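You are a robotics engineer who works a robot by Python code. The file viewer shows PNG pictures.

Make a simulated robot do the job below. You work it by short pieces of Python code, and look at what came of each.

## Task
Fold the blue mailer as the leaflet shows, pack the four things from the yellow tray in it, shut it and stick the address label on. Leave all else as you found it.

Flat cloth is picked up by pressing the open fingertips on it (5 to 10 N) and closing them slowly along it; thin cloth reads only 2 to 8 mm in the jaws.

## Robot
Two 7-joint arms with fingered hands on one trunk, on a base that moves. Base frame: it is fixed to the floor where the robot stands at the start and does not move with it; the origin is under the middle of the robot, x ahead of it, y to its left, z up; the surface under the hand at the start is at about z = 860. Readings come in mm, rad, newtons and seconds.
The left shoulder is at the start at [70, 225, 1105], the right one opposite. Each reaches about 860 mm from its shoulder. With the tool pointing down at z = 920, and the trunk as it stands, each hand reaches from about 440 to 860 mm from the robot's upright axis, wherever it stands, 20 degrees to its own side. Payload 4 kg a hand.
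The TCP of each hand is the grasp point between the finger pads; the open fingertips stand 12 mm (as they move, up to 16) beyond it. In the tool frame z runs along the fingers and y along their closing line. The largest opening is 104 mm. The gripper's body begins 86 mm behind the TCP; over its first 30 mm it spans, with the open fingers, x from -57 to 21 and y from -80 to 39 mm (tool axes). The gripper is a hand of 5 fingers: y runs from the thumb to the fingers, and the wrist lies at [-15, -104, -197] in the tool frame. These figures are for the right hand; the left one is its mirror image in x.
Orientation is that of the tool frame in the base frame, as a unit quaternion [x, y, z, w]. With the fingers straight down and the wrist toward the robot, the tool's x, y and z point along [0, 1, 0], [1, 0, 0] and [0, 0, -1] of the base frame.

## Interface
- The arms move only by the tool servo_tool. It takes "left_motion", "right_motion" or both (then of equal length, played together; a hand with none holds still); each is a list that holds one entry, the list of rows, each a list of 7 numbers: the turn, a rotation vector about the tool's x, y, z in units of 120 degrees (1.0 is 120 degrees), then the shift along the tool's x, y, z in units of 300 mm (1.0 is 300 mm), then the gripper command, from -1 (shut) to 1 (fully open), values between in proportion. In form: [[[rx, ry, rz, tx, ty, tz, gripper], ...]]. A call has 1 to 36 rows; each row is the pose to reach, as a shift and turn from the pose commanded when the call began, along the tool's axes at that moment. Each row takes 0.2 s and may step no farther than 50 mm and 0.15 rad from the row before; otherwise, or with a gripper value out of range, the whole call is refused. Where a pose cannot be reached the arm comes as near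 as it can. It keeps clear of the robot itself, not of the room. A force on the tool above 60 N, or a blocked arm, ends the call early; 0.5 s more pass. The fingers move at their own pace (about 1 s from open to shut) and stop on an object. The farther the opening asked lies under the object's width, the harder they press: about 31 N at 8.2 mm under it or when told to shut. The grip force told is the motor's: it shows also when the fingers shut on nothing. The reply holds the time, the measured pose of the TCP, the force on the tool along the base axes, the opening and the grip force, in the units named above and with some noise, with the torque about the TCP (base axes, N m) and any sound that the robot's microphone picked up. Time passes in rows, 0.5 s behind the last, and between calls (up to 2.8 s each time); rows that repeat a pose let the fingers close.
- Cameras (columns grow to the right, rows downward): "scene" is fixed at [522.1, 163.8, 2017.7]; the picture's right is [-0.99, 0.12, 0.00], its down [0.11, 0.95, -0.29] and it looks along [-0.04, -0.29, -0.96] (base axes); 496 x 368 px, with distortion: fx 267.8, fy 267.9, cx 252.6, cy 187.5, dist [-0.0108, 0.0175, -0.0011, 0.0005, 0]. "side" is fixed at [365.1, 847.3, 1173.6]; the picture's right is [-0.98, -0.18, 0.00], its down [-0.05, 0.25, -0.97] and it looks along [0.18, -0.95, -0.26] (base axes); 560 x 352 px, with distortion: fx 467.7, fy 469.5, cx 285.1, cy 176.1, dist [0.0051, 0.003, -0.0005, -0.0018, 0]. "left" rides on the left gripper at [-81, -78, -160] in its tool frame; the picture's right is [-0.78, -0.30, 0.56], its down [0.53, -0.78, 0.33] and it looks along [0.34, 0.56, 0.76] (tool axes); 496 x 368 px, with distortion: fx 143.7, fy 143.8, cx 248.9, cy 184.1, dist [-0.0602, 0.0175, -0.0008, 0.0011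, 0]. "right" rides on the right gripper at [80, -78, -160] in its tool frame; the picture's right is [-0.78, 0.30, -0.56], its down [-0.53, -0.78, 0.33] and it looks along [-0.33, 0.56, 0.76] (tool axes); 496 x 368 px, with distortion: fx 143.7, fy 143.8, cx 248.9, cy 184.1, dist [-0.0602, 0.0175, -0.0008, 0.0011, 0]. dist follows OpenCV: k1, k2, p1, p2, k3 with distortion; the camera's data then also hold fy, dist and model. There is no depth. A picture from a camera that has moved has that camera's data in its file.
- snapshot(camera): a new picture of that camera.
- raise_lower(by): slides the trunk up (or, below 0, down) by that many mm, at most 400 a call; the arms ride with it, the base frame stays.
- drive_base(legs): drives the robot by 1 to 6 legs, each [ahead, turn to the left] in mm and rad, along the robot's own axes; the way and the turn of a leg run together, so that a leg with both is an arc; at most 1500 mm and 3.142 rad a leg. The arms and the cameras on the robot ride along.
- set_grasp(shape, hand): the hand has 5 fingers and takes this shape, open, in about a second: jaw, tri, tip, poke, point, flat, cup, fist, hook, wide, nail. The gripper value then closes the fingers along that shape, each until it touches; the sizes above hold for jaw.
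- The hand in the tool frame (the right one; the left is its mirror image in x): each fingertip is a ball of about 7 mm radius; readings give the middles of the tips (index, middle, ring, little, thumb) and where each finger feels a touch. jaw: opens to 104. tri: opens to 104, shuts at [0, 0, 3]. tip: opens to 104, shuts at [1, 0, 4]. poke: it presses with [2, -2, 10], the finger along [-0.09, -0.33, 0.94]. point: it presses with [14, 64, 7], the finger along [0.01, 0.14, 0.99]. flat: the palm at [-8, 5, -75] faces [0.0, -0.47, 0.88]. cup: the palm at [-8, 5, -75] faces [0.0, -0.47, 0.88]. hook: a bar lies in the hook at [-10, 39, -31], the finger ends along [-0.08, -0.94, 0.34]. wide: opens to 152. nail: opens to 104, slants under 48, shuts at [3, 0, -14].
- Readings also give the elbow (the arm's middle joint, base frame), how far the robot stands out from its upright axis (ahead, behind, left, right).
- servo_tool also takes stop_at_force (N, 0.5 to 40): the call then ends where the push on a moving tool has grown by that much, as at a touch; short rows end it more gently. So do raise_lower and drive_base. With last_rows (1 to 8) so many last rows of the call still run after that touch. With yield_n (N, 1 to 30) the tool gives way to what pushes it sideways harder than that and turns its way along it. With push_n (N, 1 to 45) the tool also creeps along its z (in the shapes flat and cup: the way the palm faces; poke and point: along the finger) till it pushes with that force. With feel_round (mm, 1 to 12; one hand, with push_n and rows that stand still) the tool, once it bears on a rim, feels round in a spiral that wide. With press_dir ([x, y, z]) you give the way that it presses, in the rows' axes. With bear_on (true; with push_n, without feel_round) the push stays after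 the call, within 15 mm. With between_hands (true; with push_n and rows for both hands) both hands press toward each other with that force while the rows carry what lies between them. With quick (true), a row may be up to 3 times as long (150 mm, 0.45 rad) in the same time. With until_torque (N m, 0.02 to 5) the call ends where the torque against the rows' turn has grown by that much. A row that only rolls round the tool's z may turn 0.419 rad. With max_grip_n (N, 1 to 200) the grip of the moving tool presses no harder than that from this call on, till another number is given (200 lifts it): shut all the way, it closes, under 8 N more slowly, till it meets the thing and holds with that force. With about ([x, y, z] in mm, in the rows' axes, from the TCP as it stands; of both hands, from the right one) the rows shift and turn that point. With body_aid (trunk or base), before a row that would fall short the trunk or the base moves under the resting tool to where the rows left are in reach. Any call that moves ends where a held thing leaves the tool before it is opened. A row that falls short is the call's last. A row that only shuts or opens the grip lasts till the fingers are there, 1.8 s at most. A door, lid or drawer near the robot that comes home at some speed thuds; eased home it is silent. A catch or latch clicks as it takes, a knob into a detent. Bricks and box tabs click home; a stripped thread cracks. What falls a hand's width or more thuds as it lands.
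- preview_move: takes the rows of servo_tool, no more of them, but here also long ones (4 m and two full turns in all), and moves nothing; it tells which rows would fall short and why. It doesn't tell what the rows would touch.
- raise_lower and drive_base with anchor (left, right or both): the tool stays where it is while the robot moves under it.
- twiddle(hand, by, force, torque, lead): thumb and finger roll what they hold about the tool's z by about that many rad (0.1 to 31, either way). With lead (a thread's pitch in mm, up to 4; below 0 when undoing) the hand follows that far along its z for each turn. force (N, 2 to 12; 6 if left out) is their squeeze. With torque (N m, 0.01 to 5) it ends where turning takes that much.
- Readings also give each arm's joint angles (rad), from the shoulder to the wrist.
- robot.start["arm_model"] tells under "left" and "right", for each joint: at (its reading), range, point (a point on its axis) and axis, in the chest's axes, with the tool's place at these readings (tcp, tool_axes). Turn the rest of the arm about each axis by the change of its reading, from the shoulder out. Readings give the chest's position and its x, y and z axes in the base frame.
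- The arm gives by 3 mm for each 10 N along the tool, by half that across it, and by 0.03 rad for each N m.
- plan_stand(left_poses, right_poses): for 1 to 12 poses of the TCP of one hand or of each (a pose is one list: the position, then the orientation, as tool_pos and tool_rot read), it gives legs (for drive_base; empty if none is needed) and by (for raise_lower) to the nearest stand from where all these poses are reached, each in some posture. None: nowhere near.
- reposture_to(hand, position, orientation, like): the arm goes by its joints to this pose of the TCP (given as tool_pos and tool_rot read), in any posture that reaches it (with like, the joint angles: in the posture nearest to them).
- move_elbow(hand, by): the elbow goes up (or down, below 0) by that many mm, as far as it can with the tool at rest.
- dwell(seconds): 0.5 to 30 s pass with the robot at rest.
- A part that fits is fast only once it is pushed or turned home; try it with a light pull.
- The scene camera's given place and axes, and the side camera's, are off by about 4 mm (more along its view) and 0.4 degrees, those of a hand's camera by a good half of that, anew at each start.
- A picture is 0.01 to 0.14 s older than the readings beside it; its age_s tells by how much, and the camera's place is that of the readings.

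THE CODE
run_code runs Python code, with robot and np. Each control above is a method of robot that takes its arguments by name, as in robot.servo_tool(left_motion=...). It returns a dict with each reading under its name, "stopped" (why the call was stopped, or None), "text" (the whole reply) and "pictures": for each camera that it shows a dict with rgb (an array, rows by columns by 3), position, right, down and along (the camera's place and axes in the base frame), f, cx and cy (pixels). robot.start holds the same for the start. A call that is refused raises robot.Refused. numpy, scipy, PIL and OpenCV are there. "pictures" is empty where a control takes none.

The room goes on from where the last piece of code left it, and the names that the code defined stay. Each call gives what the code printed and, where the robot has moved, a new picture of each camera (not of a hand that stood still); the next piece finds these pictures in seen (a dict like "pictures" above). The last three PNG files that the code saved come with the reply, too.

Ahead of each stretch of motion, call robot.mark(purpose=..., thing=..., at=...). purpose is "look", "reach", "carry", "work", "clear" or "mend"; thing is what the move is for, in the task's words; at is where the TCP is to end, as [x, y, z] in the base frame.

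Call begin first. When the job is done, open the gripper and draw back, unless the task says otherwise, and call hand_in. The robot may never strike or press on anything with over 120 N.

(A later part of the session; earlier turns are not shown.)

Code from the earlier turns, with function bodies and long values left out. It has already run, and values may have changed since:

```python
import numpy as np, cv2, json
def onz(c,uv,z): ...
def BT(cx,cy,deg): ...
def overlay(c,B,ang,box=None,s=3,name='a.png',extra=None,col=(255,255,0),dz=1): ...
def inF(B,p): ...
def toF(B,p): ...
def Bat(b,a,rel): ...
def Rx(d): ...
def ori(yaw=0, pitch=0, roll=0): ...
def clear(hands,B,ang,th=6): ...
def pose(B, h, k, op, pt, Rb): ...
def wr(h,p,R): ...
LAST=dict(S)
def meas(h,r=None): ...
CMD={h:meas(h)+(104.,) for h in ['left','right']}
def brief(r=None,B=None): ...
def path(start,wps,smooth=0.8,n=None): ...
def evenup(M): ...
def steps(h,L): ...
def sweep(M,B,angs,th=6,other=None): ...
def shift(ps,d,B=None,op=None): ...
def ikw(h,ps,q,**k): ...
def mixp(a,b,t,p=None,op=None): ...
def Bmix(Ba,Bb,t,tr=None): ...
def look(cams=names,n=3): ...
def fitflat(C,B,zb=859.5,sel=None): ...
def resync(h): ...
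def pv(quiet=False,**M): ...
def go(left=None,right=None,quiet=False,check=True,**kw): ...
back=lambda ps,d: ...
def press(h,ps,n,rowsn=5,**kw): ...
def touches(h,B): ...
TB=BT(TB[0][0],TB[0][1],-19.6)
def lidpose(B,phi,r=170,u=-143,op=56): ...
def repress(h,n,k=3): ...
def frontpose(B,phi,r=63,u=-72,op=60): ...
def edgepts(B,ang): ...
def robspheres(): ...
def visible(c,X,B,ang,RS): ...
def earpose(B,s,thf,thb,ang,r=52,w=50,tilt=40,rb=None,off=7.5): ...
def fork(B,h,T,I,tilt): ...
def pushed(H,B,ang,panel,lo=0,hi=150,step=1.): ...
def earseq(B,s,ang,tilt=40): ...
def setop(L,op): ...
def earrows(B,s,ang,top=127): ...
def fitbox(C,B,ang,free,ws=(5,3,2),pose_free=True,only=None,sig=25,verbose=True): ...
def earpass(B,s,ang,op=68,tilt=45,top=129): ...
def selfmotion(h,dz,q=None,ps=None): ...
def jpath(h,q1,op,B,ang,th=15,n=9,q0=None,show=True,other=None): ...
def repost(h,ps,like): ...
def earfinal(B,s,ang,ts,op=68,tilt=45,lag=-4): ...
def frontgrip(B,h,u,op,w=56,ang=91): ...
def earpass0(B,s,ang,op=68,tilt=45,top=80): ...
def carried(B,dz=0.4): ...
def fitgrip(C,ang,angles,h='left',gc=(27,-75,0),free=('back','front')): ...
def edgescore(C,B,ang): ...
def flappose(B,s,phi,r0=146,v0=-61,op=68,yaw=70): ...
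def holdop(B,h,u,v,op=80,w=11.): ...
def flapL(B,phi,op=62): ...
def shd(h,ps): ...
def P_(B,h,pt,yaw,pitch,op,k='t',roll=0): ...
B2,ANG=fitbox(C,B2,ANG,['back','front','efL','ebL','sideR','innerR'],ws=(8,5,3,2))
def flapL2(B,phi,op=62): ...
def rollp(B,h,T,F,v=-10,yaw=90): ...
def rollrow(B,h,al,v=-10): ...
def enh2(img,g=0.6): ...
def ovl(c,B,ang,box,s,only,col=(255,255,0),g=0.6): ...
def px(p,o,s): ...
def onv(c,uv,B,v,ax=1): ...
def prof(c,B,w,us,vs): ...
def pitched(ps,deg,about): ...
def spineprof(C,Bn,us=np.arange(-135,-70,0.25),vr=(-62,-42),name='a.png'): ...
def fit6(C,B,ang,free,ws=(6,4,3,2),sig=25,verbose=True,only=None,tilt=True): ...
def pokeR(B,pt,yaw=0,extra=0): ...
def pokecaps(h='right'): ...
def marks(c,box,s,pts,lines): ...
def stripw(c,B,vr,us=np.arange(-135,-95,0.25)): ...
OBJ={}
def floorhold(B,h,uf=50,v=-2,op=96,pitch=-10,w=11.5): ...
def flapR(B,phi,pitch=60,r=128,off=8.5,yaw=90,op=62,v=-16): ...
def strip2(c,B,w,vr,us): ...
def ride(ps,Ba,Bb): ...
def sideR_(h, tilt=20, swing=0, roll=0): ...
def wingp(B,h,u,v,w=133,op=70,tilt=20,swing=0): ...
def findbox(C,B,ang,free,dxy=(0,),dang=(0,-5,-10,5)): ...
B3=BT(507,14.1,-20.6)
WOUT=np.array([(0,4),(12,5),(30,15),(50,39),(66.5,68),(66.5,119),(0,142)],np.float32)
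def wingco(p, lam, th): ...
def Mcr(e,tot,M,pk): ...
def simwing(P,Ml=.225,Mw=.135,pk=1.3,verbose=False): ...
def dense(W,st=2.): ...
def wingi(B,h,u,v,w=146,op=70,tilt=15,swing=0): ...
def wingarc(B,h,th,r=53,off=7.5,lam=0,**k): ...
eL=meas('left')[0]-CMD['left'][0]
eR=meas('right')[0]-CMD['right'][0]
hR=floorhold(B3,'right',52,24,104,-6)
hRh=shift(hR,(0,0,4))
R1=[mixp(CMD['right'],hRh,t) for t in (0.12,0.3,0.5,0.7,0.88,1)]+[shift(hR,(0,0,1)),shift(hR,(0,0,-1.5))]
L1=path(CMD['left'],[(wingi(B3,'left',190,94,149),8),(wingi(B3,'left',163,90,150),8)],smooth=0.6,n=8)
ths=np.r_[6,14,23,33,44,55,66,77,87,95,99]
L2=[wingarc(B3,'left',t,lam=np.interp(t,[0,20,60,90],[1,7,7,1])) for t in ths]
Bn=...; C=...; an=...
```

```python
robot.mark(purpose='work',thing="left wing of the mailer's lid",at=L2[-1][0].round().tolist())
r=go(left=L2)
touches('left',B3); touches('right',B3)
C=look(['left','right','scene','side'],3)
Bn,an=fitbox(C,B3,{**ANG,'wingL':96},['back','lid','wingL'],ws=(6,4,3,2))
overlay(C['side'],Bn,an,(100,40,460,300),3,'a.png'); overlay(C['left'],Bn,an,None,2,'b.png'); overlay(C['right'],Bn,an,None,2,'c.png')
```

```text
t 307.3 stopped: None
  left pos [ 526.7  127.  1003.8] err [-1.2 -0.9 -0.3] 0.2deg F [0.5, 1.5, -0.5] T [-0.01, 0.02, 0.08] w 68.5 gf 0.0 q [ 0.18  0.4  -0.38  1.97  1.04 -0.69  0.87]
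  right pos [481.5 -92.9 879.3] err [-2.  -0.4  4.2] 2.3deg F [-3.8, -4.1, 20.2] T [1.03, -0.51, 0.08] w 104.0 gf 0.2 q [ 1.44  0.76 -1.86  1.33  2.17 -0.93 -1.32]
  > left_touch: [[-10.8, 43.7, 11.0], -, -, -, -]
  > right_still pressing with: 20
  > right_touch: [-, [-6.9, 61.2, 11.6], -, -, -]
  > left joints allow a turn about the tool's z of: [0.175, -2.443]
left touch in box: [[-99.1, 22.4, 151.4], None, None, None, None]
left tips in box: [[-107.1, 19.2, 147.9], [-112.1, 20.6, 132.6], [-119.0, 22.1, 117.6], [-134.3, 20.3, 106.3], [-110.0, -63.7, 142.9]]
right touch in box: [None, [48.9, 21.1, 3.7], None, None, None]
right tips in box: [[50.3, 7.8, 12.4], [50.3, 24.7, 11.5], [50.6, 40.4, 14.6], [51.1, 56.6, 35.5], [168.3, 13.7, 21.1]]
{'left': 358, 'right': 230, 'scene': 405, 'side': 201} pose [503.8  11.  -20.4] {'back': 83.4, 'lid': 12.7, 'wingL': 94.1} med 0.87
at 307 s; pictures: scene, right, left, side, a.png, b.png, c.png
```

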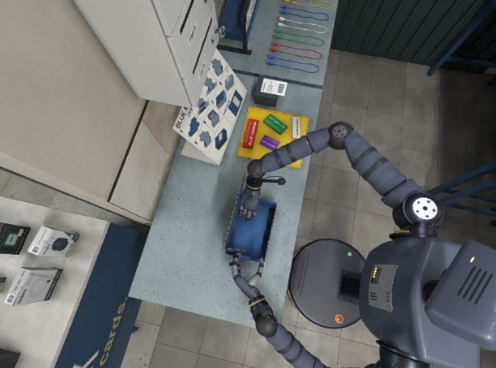

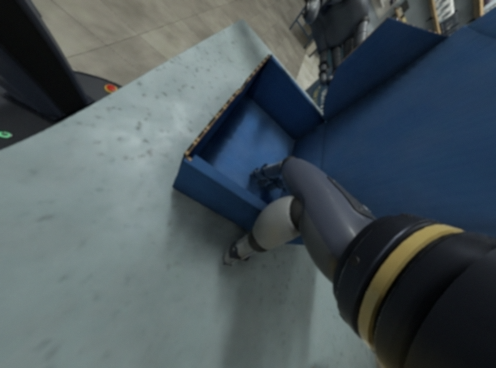

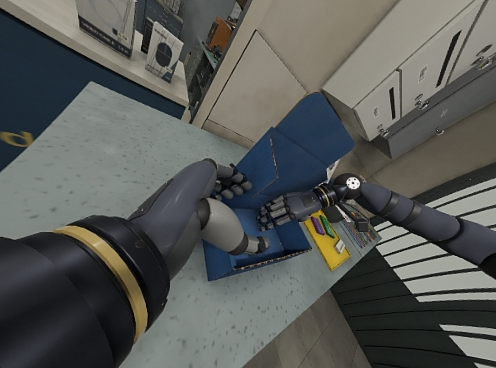

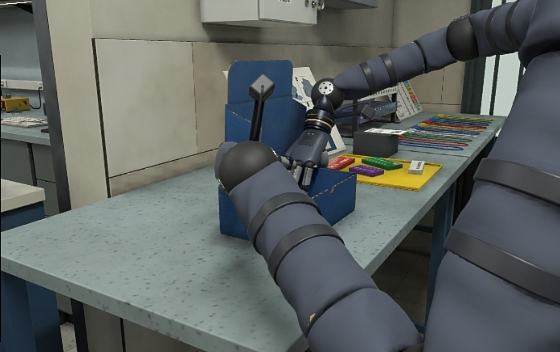

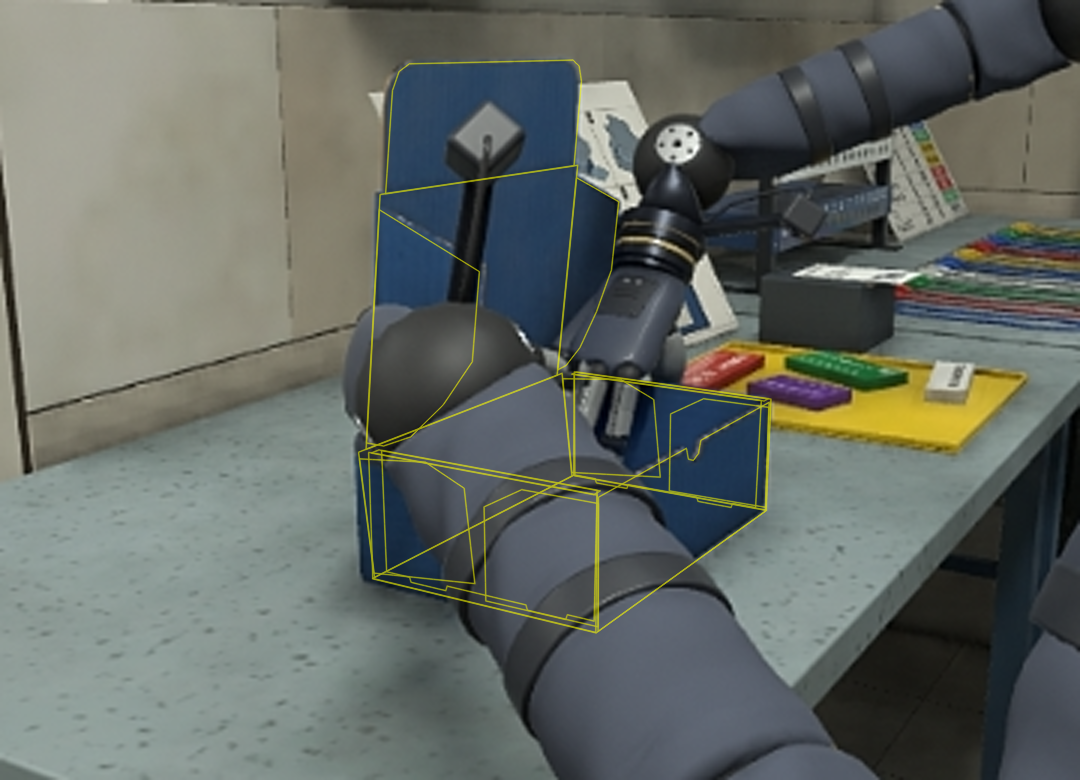

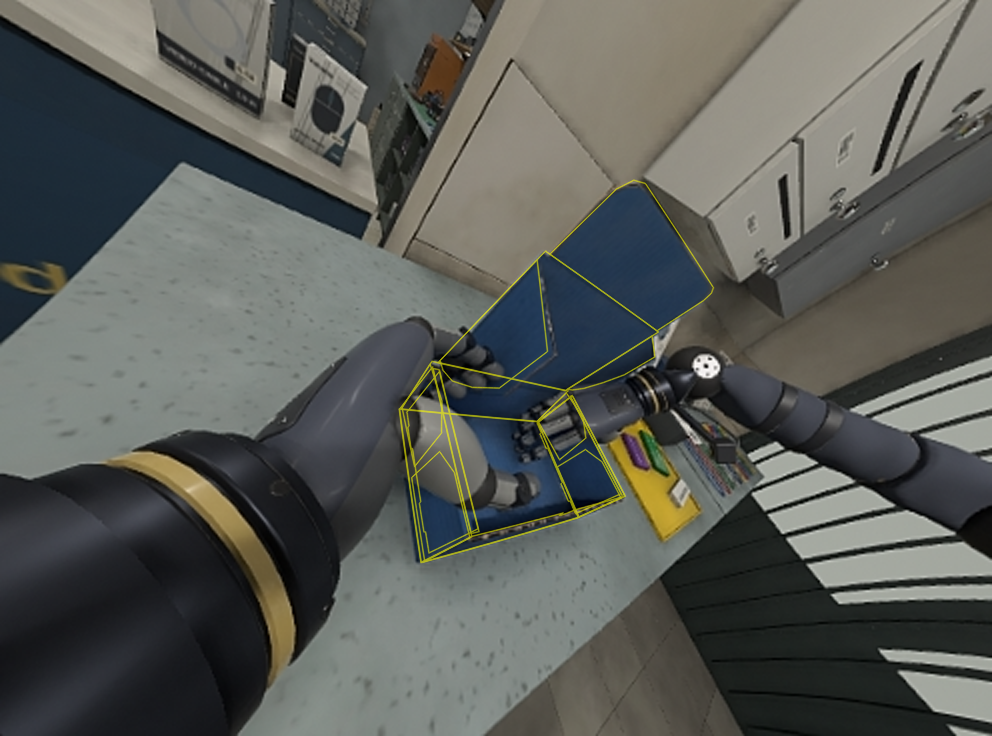

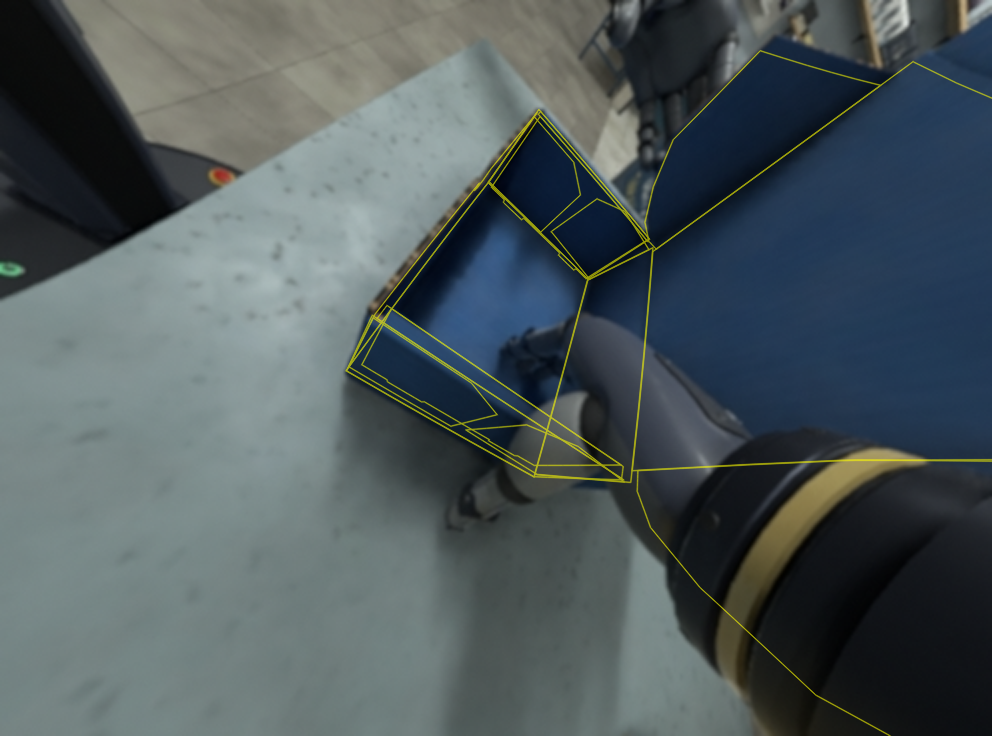

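```python
B3=BT(505.5,13,-20.6); A_={**ANG,'wingL':66,'lid':2}
hL=floorhold(B3,'left',48,-36,104,-6)
print(clear({'left':hL},B3,A_,14))
l1=wingarc(B3,'left',80,lam=2); l2=wingarc(B3,'left',62,lam=2)
l3=mixp(l2,hL,0.3,p=inF(B3,(-150,-62,146)),op=76); l4=mixp(l2,hL,0.72,p=inF(B3,(-122,-62,128)),op=92); l5=shift(hL,(0,-4,72),B3)
LL=path(CMD['left'],[(l1,12),(l2,12),(l3,24),(l4,24),(l5,24),(shift(hL,(0,0,6)),20),(shift(hL,(0,0,-1.5)),4)],smooth=0.6)
preR=wingi(B3,'right',196,92,149)
r1=shift(CMD['right'],(2,-16,88),B3); r2=mixp(r1,preR,0.5,p=inF(B3,(190,-2,142)),op=86); r3=mixp(r1,preR,0.85,p=inF(B3,(212,32,150)),op=74)
RR=path(CMD['right'],[(r1,24),(r2,26),(r3,22),(preR,16),(wingi(B3,'right',164,89,145),12)],smooth=0.6)
RR=[CMD['right']]*2+RR
print(len(LL),len(RR),steps('left',LL),steps('right',RR))
M=evenup({'left':LL,'right':RR})
for i in range(3,len(M['left'])):
    c=clear({h:M[h][i] for h in M},B3,A_,9)
    if c: print(i,c)
ths=np.r_[6,14,23,33,44,55,66,77,87,95,99]
def wingarc2(B,h,th,lam,r=54,a=66,off=7.5,**k):
    t,l=np.radians(th),np.radians(lam); u=110+r*np.cos(t)+off*np.sin(t); n=-r*np.sin(t)+off*np.cos(t)
    return wingi(B,h,u,76.3+n*np.cos(l)-a*np.sin(l),w=77.7+a*np.cos(l)+n*np.sin(l),**k)
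lams=np.interp(ths,[0,14,33,60,90],[1,9,15,11,2])
R2=[wingarc2(B3,'right',t,l) for t,l in zip(ths,lams)]
for t,l,p in zip(ths,lams,R2): print(t,[c for c in clear({'right':p,'left':hL},B3,{**A_,'wingR':t,'lid':l},8) if c[0]!='l'],end='')
pv(left=LL,right=RR+R2)
```

```text
['l.m2-base 2', 'l.i0-front 12', 'l.t0-efL 11', 'l.palm-wingL 8', 'l.t0-sideL 7', 'l.t0-spineL 7', 'l.t0-innerL 14', 'l.m2-TABLE 4']
26 26 (np.float64(19.29138859561486), np.float64(0.1209372847762178)) (np.float64(23.676389772255828), np.float64(0.12331453179176767))
3 ['l.i2-wingL -2', 'r.palm-lid 5', 'r.flange-wingR 7']
4 ['l.i2-wingL -8', 'r.palm-lid 8']
5 ['l.m2-wingL -0']
6 ['l.m2-wingL 4', 'r.palm-lid 8']
7 ['l.m1-wingL 8', 'r.palm-lid 2', 'r.palm-wingR 2']
8 ['l.r1-wingL 8', 'r.l0-lid 1', 'r.palm-wingR -4']
9 ['l.r1-wingL 4', 'r.l1-lid 2', 'r.palm-wingR -8']
10 ['l.r1-wingL -0', 'r.palm-wingR -11']
11 ['l.l1-wingL -6', 'r.l0-wingR -10']
12 ['l.l0-wingL -8', 'r.l1-wingR -8']
13 ['l.l0-wingL -9', 'r.r0-wingR -2']
14 ['l.palm-wingL -10', 'r.r1-wingR 1']
15 ['l.palm-wingL -6', 'r.m1-wingR 3']
16 ['l.palm-wingL -1', 'r.m1-wingR 3']
17 ['l.palm-wingL 4', 'r.m2-wingR 6']
18 ['l.palm-wingL 9', 'r.i2-wingR 6']
20 ['l.palm-wingL 9']
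21 ['l.palm-wingL 8']
22 ['l.palm-wingL 8']
23 ['l.m2-base 7', 'l.palm-wingL 8', 'l.m2-TABLE 9', 'r.i2-wingR 9']
24 ['l.m2-base 2', 'l.palm-wingL 8', 'l.t0-sideL 7', 'l.t0-spineL 7', 'l.m2-TABLE 4', 'r.i2-wingR 7']
25 ['l.m2-base 1', 'l.palm-wingL 8', 'l.t0-sideL 7', 'l.t0-spineL 7', 'l.m2-TABLE 3', 'r.m2-wingR 6']
6 ['r.m2-wingR -1']14 ['r.m2-wingR -2']23 ['r.m2-wingR -2']33 ['r.m2-wingR -2']44 ['r.i2-wingR -1']55 ['r.i2-wingR -1']66 ['r.i2-wingR -1']77 ['r.i2-wingR -1']87 ['r.i2-wingR -1']95 ['r.i2-wingR -1']99 ['r.i2-wingR -1']37 rows; ['every row is in reach']
at 307 s; pictures: scene, side
```

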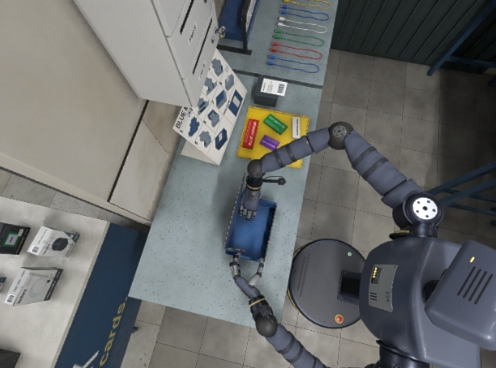

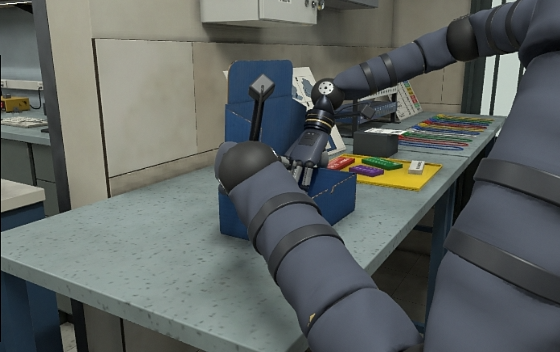

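```python
l3=mixp(l2,hL,0.22,p=inF(B3,(-150,-78,146)),op=76); l4=mixp(l2,hL,0.75,p=inF(B3,(-126,-80,126)),op=92); l5=shift(hL,(0,-12,76),B3)
LL=path(CMD['left'],[(l1,12),(l2,12),(l3,24),(l4,24),(l5,24),(shift(hL,(0,-2,8),B3),20),(shift(hL,(0,0,-1.5)),4)],smooth=0.6)
r1=shift(CMD['right'],(2,-22,88),B3); r15=mixp(r1,preR,0.2,p=inF(B3,(175,-22,128)),op=98); r2=mixp(r1,preR,0.6,p=inF(B3,(222,0,142)),op=86); r3=mixp(r1,preR,0.9,p=inF(B3,(216,40,148)),op=74)
RR=path(CMD['right'],[(r1,24),(r15,30),(r2,26),(r3,22),(preR,16),(wingi(B3,'right',164,89,145),12)],smooth=0.6)
RR=[CMD['right']]*2+RR
print(len(LL),len(RR),steps('left',LL),steps('right',RR))
M=evenup({'left':LL,'right':RR})
for i in range(5,len(M['left'])):
    c=clear({h:M[h][i] for h in M},B3,A_,8)
    if c: print(i,c)
pv(left=LL,right=RR+R2)
```

```text
26 26 (np.float64(19.801480732408226), np.float64(0.12421888986704226)) (np.float64(23.729110305269128), np.float64(0.12358911764390862))
11 ['r.l1-wingR 8']
12 ['l.l0-wingL 8']
13 ['l.l0-wingL 8']
14 ['l.palm-wingL 7']
19 ['l.i2-front 4']
20 ['l.i1-front 5']
21 ['l.i0-front 7']
23 ['l.m2-base 6']
24 ['l.m2-base 3', 'l.t0-sideL 7', 'l.t0-spineL 7', 'l.m2-TABLE 5', 'r.i2-wingR 7']
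25 ['l.m2-base 1', 'l.t0-sideL 7', 'l.t0-spineL 7', 'l.m2-TABLE 3', 'r.m2-wingR 6']
37 rows; ['every row is in reach']
at 307 s; pictures: scene, side
```

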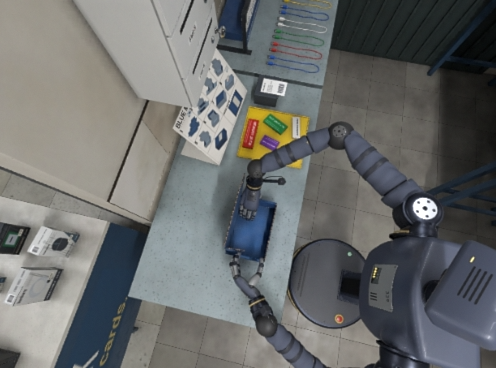

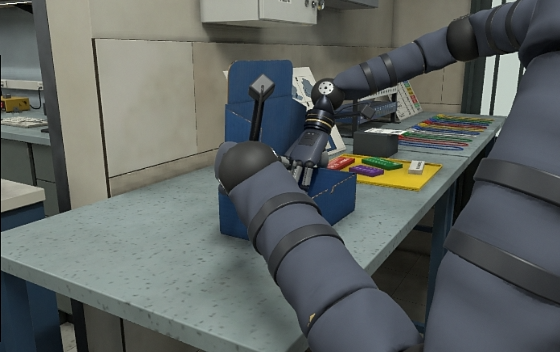

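```python
l4=mixp(l2,hL,0.75,p=inF(B3,(-126,-78,130)),op=92); l5=shift(hL,(0,-4,80),B3)
LL=path(CMD['left'],[(l1,12),(l2,12),(l3,24),(l4,24),(l5,24),(shift(hL,(0,0,8),B3),20),(shift(hL,(0,0,-1.5)),4)],smooth=0.6)
RR=[CMD['right']]+RR
sweep({'left':LL[15:22]},B3,A_,th=7)
robot.mark(purpose='reach',thing="right wing of the mailer's lid",at=RR[-1][0].round().tolist())
r=go(left=LL,right=RR,quiet=True)
r=repress('left',20,3); brief(); touches('right',B3); touches('left',B3)
C=look(['left','right','scene','side'],4)
Bn,an=fitbox(C,B3,A_,['back','lid','wingL','front'],ws=(6,4,3,2))
overlay(C['side'],Bn,an,(100,40,460,300),3,'a.png'); overlay(C['left'],Bn,an,None,2,'b.png'); overlay(C['right'],Bn,an,None,2,'c.png')
```

```text
t 314.6 stopped: None
  left pos [500.4 127.3 875.8] err [-0.1  0.3  4.2] 1.4deg F [0.0, 3.0, 14.0] T [-0.78, 0.24, -0.05] w 96.2 gf 0.1 q [ 0.82  0.39 -1.01  1.6   1.2  -1.29 -0.62]
  right pos [ 488.  -161.4  992.1] err [-2.1  0.1 -8. ] 0.3deg F [-1.1, 0.0, 0.0] T [0.02, 0.01, 0.04] w 72.2 gf 0.1 q [ 0.64  1.04 -0.86  1.35  2.68 -0.73 -0.25]
  > left_mean force: [-0.05, 1.62, 9.27]
  > left_still pressing with: 20
  > left_touch: [-, [8.0, 60.3, 10.9], -, -, -]
  > right_mean force: [-0.04, 0.02, 0.11]
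  > left joints allow a turn about the tool's z of: [2.443, -2.094]
right tips in box: [[163.9, 87.1, 136.2], [168.7, 87.1, 120.3], [176.5, 87.9, 105.8], [192.9, 88.6, 94.6], [166.7, 1.9, 131.1]]
left touch in box: [None, [-46.0, -36.8, 0.1], None, None, None]
left tips in box: [[-47.5, -50.8, 8.6], [-47.1, -34.9, 7.1], [-45.4, -16.6, 11.1], [-46.7, -1.2, 30.3], [-164.4, -45.8, 20.3]]
{'left': 32, 'right': 45, 'scene': 191, 'side': 22} pose [505.1   9.9 -23.4] {'back': 92.4, 'lid': -2.3, 'wingL': 88.5, 'front': 93.6} med 1.2
at 319 s; pictures: scene, right, left, side, a.png, b.png, c.png
```

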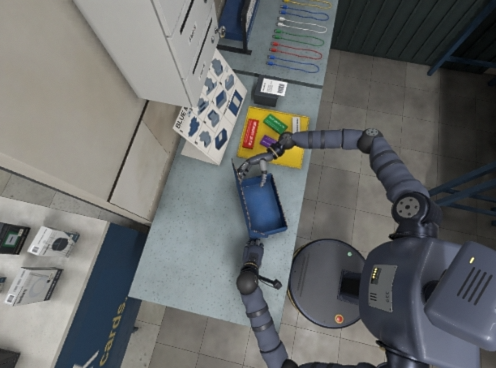

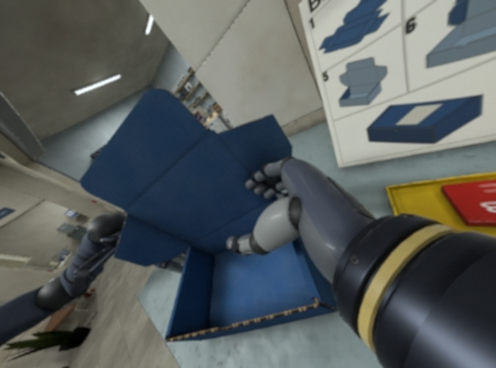

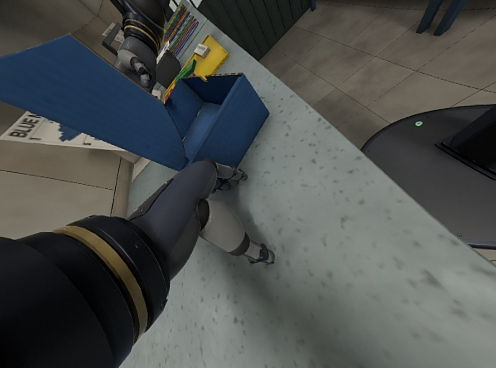

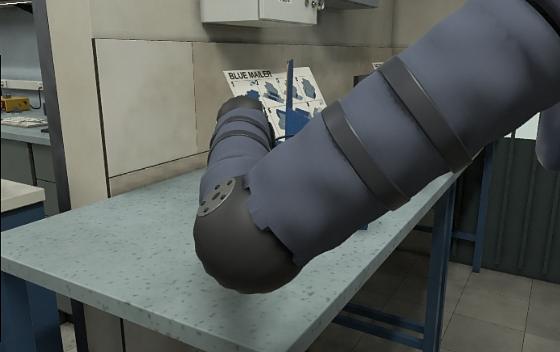

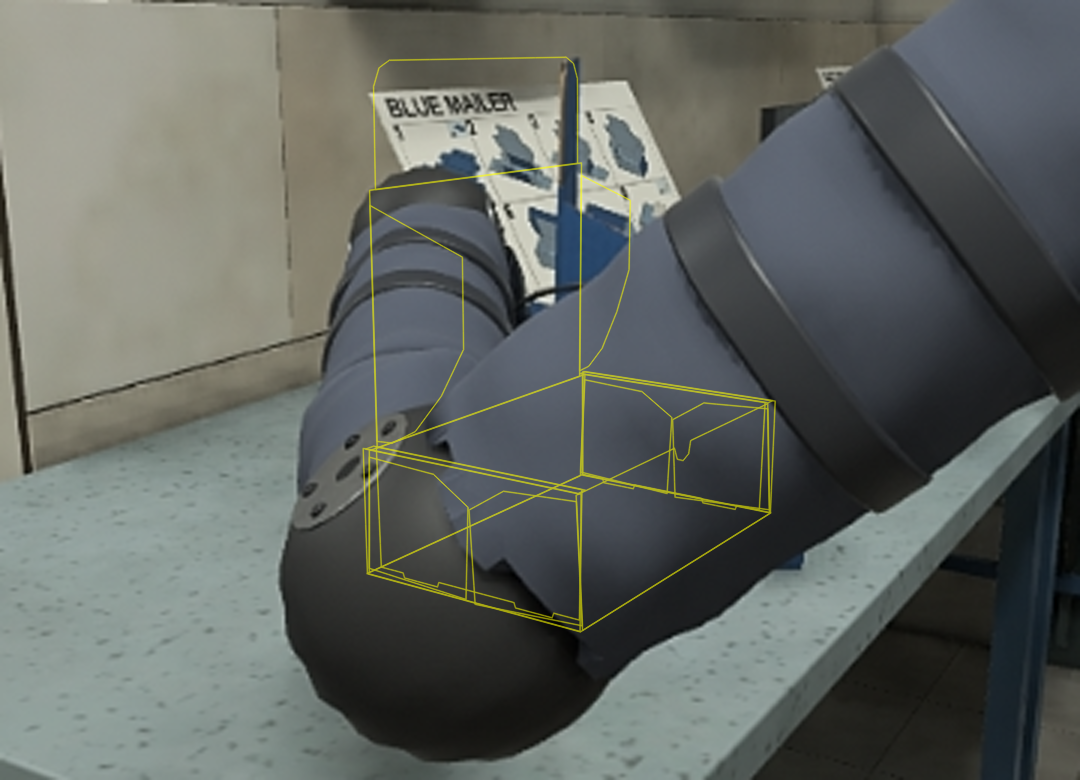

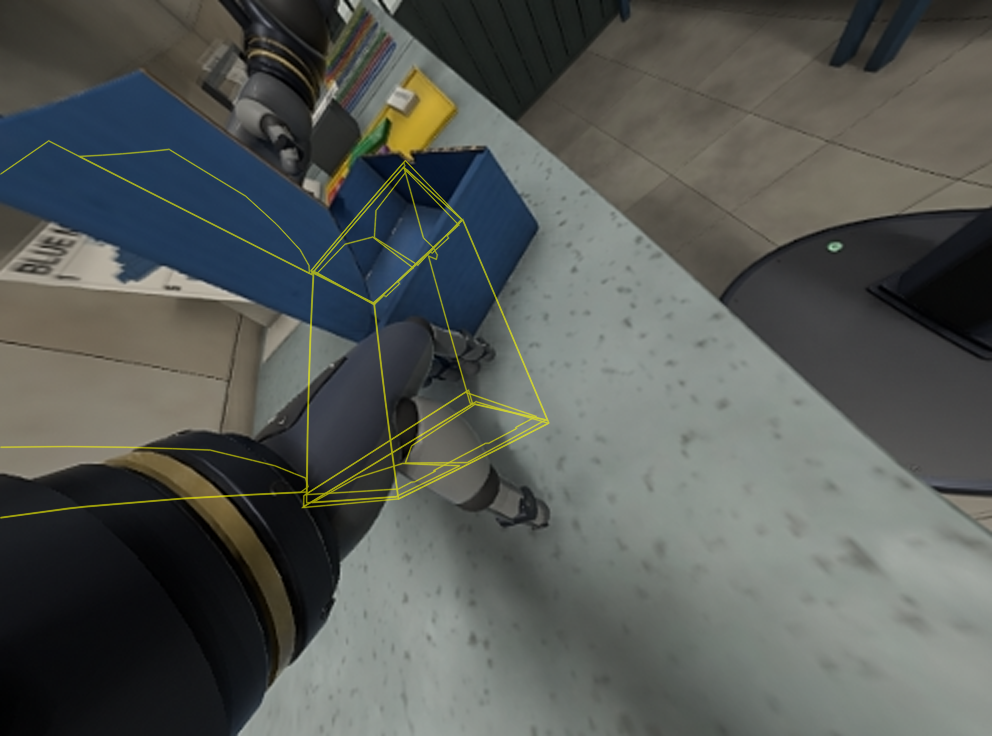

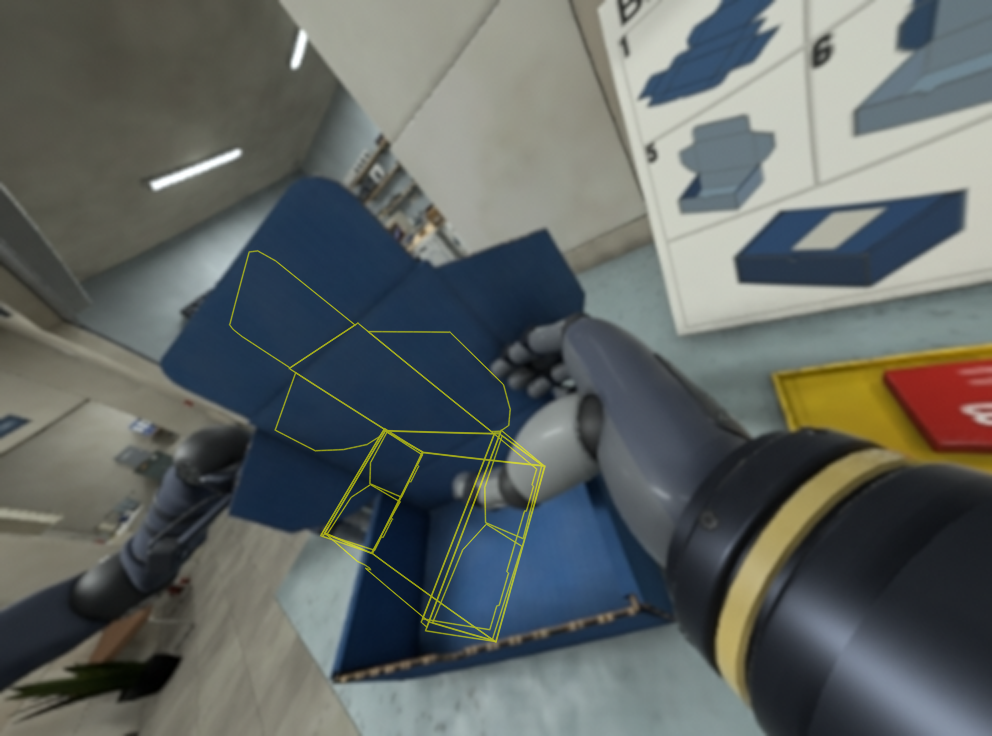

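```python
cs=C['scene']
P=np.array([onz(cs,uv,z) for uv,z in [((272,171),937),((287,225),937),((250,238),937)]]); print(P.round())
c0=(P[0]+P[2])/2; d=P[2]-P[1]; print(c0,np.degrees(np.arctan2(d[1],d[0])))
for da in (-3,0,3):
    Bn,an=fitbox(C,BT(c0[0],c0[1],np.degrees(np.arctan2(d[1],d[0]))+da),{**A_,'wingL':80},['back','lid','wingL','wingR'],ws=(12,8,5,3,2))
overlay(C['scene'],Bn,an,(210,120,320,260),6,'a.png',extra=[OBJ['tray'],OBJ['red'],OBJ['purple']]); overlay(C['left'],Bn,an,None,2,'b.png'); overlay(C['right'],Bn,an,None,2,'c.png')
print(toF(TB,Bn[0]).round()); touches('left',Bn); touches('right',Bn)
print(clear({h:meas(h)+(CMD[h][2],) for h in CMD},Bn,an,15))
```

```text
[[ 389. -218.  937.]
 [ 362.   19.  937.]
 [ 516.   53.  937.]]
[452.674 -82.389 937.   ] 12.303244829439304
{'left': 277, 'right': 306, 'scene': 401, 'side': 54} pose [454.2 -78.7   7.2] {'back': 86.7, 'lid': 5.8, 'wingL': 65.2, 'wingR': -3.5} med 0.99
{'left': 276, 'right': 306, 'scene': 400, 'side': 54} pose [454.3 -78.7   7.2] {'back': 86.7, 'lid': 5.8, 'wingL': 65.5, 'wingR': -3.5} med 0.98
{'left': 276, 'right': 306, 'scene': 391, 'side': 54} pose [454.2 -78.8   7.2] {'back': 86.6, 'lid': 5.9, 'wingL': 66.3, 'wingR': -3.4} med 0.98
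[472. 171.   0.]
left touch in box: [None, [-142.5, 51.3, 0.1], None, None, None]
left tips in box: [[-150.3, 39.6, 8.6], [-142.6, 53.5, 7.1], [-132.6, 68.9, 11.1], [-126.5, 83.1, 30.3], [-251.4, 98.6, 20.3]]
right tips in box: [[100.9, 62.9, 136.2], [105.2, 60.7, 120.3], [112.5, 57.8, 105.8], [127.3, 50.7, 94.6], [63.6, -13.7, 131.1]]
['l.r2-base 9', 'l.l2-back 3', 'l.l2-ebL 3', 'l.r1-sideL 1', 'l.r0-spineL 12', 'l.r1-innerL 8', 'l.m2-TABLE -0', 'r.i2-lid 7', 'r.i2-wingR 10', 'r.l2-sideR 11', 'r.l2-spineR 11']
at 319 s; pictures: a.png, b.png, c.png
```

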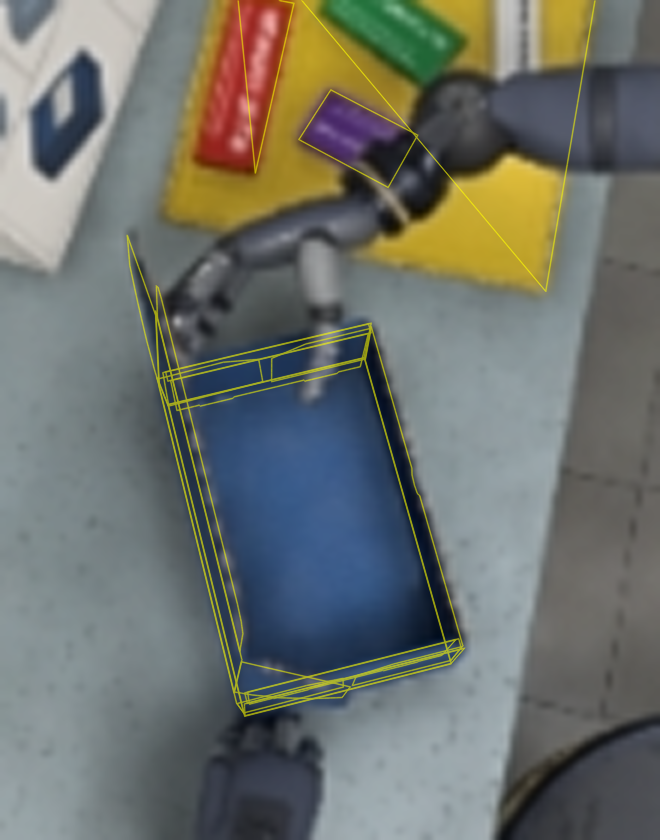

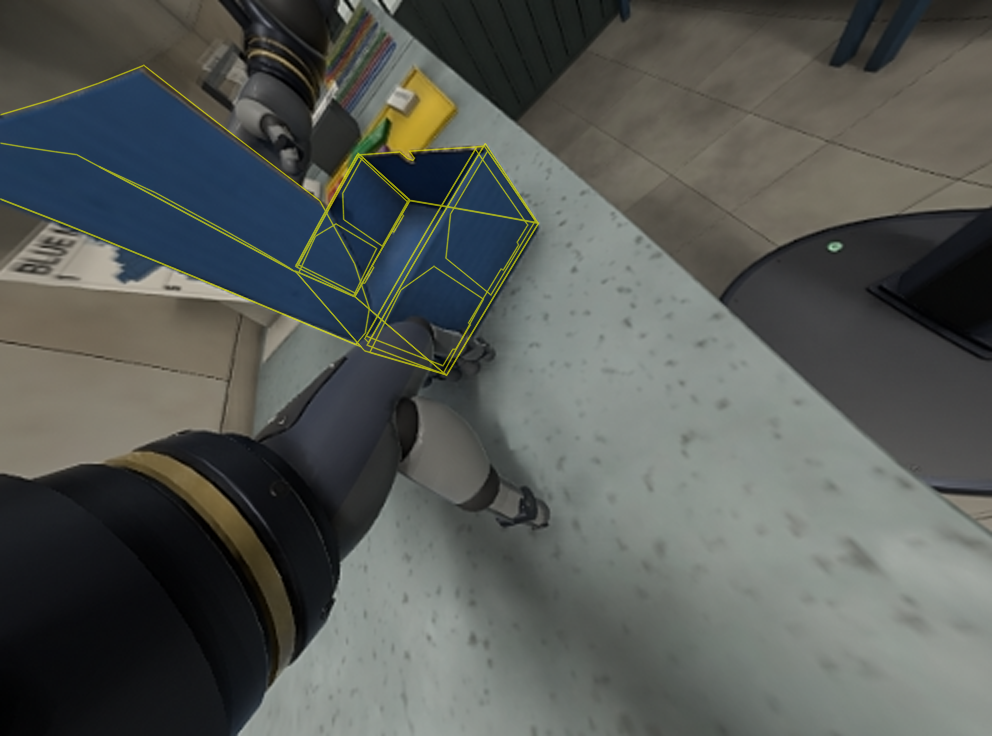

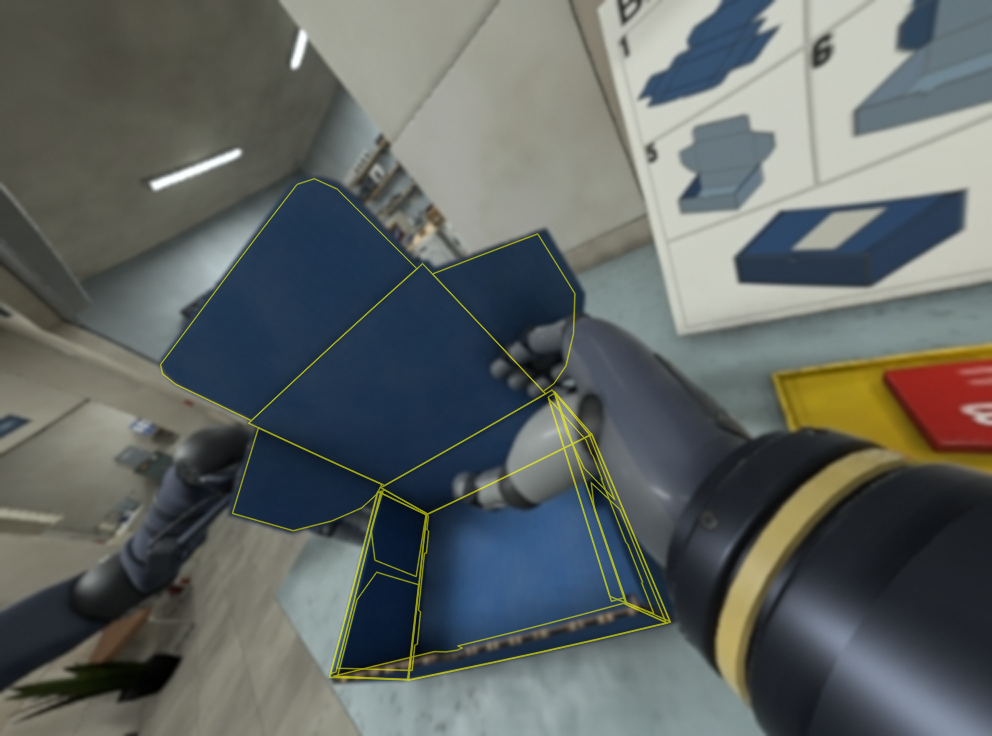

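```python
B3=Bn; ANG.update(back=88,lid=3,wingL=66,wingR=0)
def fixcmd(h,k=0.8):
    e=meas(h)[0]-CMD[h][0]; CMD[h]=(CMD[h][0]+k*e,CMD[h][1],CMD[h][2]); return e
print(fixcmd('right'))
B4=Bat(385,180,-3)
def wallp(B,h,v,w,op,u=117,lean=10,pitch=0):
    s=-1 if h=='left' else 1
    return pose(B,h,None,op,(s*u,v,w),Rx(lean)@ori(s*90,pitch))
print(toF(B3,wr('left',*wallp(B3,'left',-44,30,30)[:2])).round())
pin=wallp(B3,'left',-42,32,36,u=118)
a1=shift(CMD['left'],(-22,0,26),B3,op=84); a2=mixp(a1,pin,0.6,p=inF(B3,(-205,-15,100)),op=56); a3=wallp(B3,'left',-52,112,40,u=150); a4=wallp(B3,'left',-44,108,36,u=118)
LL=path(CMD['left'],[(a1,14),(a2,32),(a3,28),(a4,18),(pin,20)],smooth=0.55)
wait=wingi(B4,'right',228,90,147)
RR=path(CMD['right'],[(shift(CMD['right'],(10,-14,6),B3),12),(wait,22)],smooth=0.6)
M=evenup({'left':LL,'right':RR}); print(steps('left',LL),steps('right',RR))
for i in range(len(M['left'])):
    c=clear({h:M[h][i] for h in M},B3,ANG,12)
    if c: print(i,c)
pinc=wallp(B3,'left',-42,32,0,u=120)
N=14; ts=0.5-0.5*np.cos(np.pi*np.arange(1,N+1)/N); Bs=[Bmix(B3,B4,t) for t in ts]
LD=[ride(pinc,B3,b) for b in Bs]
print([clear({'right':wait},b,ANG,30) for b in Bs])
pv(left=LL+LD,right=RR); print([round(shd('left',p)) for p in (pin,LD[-1])],round(shd('right',wait)))
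```

```text
[-2.116  0.112 -7.966]
[-221.  -63.  227.]
(np.float64(31.887525974659628), np.float64(0.09167305942094828)) (np.float64(21.012378452476764), np.float64(0.010816205370995317))
0 ['l.l1-back 8', 'l.l1-ebL 8', 'l.r1-sideL 6', 'l.m2-TABLE -0', 'r.i2-lid 11', 'r.i2-wingR 12']
1 ['l.m2-TABLE 10']
5 ['l.l0-wingL 10']
6 ['l.l0-wingL 2']
11 ['l.m2-spineL 11', 'l.m2-innerL 11']
12 ['l.m2-innerL 11']
13 ['l.i0-front 10', 'l.m2-innerL 11']
14 ['l.i0-front 9', 'l.m2-innerL 11']
[[], [], [], [], [], [], [], [], [], [], [], [], [], []]
29 rows; ['every row is in reach']
[420, 440] 548
at 319 s; pictures: scene, side
```

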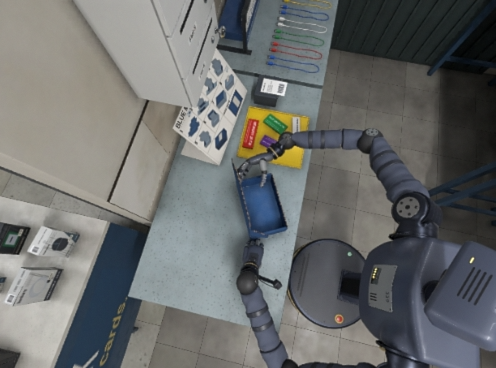

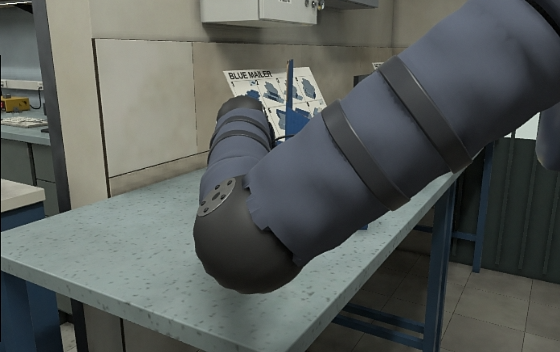

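```python
a1=shift(CMD['left'],(-26,0,28),B3,op=84); a2=mixp(a1,pin,0.6,p=inF(B3,(-218,-38,100)),op=56); a3=wallp(B3,'left',-62,114,40,u=156); a4=wallp(B3,'left',-44,110,38,u=118)
pin=wallp(B3,'left',-40,34,38,u=118)
LL=path(CMD['left'],[(a1,14),(a2,32),(a3,28),(a4,18),(pin,20)],smooth=0.55)
sweep({'left':LL[2:]},B3,ANG,th=12); print(LAST['left_elbow'])
robot.mark(purpose='mend',thing='blue mailer',at=pin[0].round().tolist())
r=go(left=LL,right=RR)
C=look(['left','right','scene','side'],3)
Bn,an=fitbox(C,B3,ANG,['back','lid','wingL','wingR'],ws=(6,4,3,2)); touches('left',Bn)
overlay(C['left'],Bn,an,None,2,'b.png'); overlay(C['right'],Bn,an,None,2,'c.png')
```

```text
11 ['l.m2-spineL 12', 'l.m2-innerL 12']
12 ['l.m2-innerL 12']
13 ['l.m2-innerL 12']
14 ['l.i0-front 11', 'l.m2-innerL 12']
[456.4, 499.8, 1037.0]
t 324.0 stopped: None
  left pos [400.1  33.9 886.7] err [ 0.4  0.7 -7.3] 0.2deg F [0.4, -0.2, 0.6] T [-0.02, 0.02, 0.0] w 37.2 gf 0.1 q [ 0.72  0.15 -1.21  1.84  0.42 -1.33  0.26]
  right pos [ 445.5 -233.  1000.9] err [-0.7  0.5 -1.2] 0.6deg F [-0.1, 0.4, -0.1] T [-0.02, 0.03, 0.02] w 72.2 gf 0.0 q [ 0.44  1.02 -0.46  1.22  2.49 -0.97 -0.17]
  > left joints allow a turn about the tool's z of: [2.269, -1.047]
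  > right joints allow a turn about the tool's z of: [2.094, -1.047]
{'left': 321, 'right': 387, 'scene': 371, 'side': 113} pose [456.3 -81.2   7.4] {'back': 88.1, 'lid': 4.0, 'wingL': 61.4, 'wingR': 0.0} med 0.88
left tips in box: [[-94.6, -46.2, 21.6], [-95.8, -30.0, 24.5], [-94.4, -14.6, 31.6], [-92.6, -1.3, 46.3], [-148.4, -40.4, 24.2]]
at 324 s; pictures: scene, right, left, side, b.png, c.png
```

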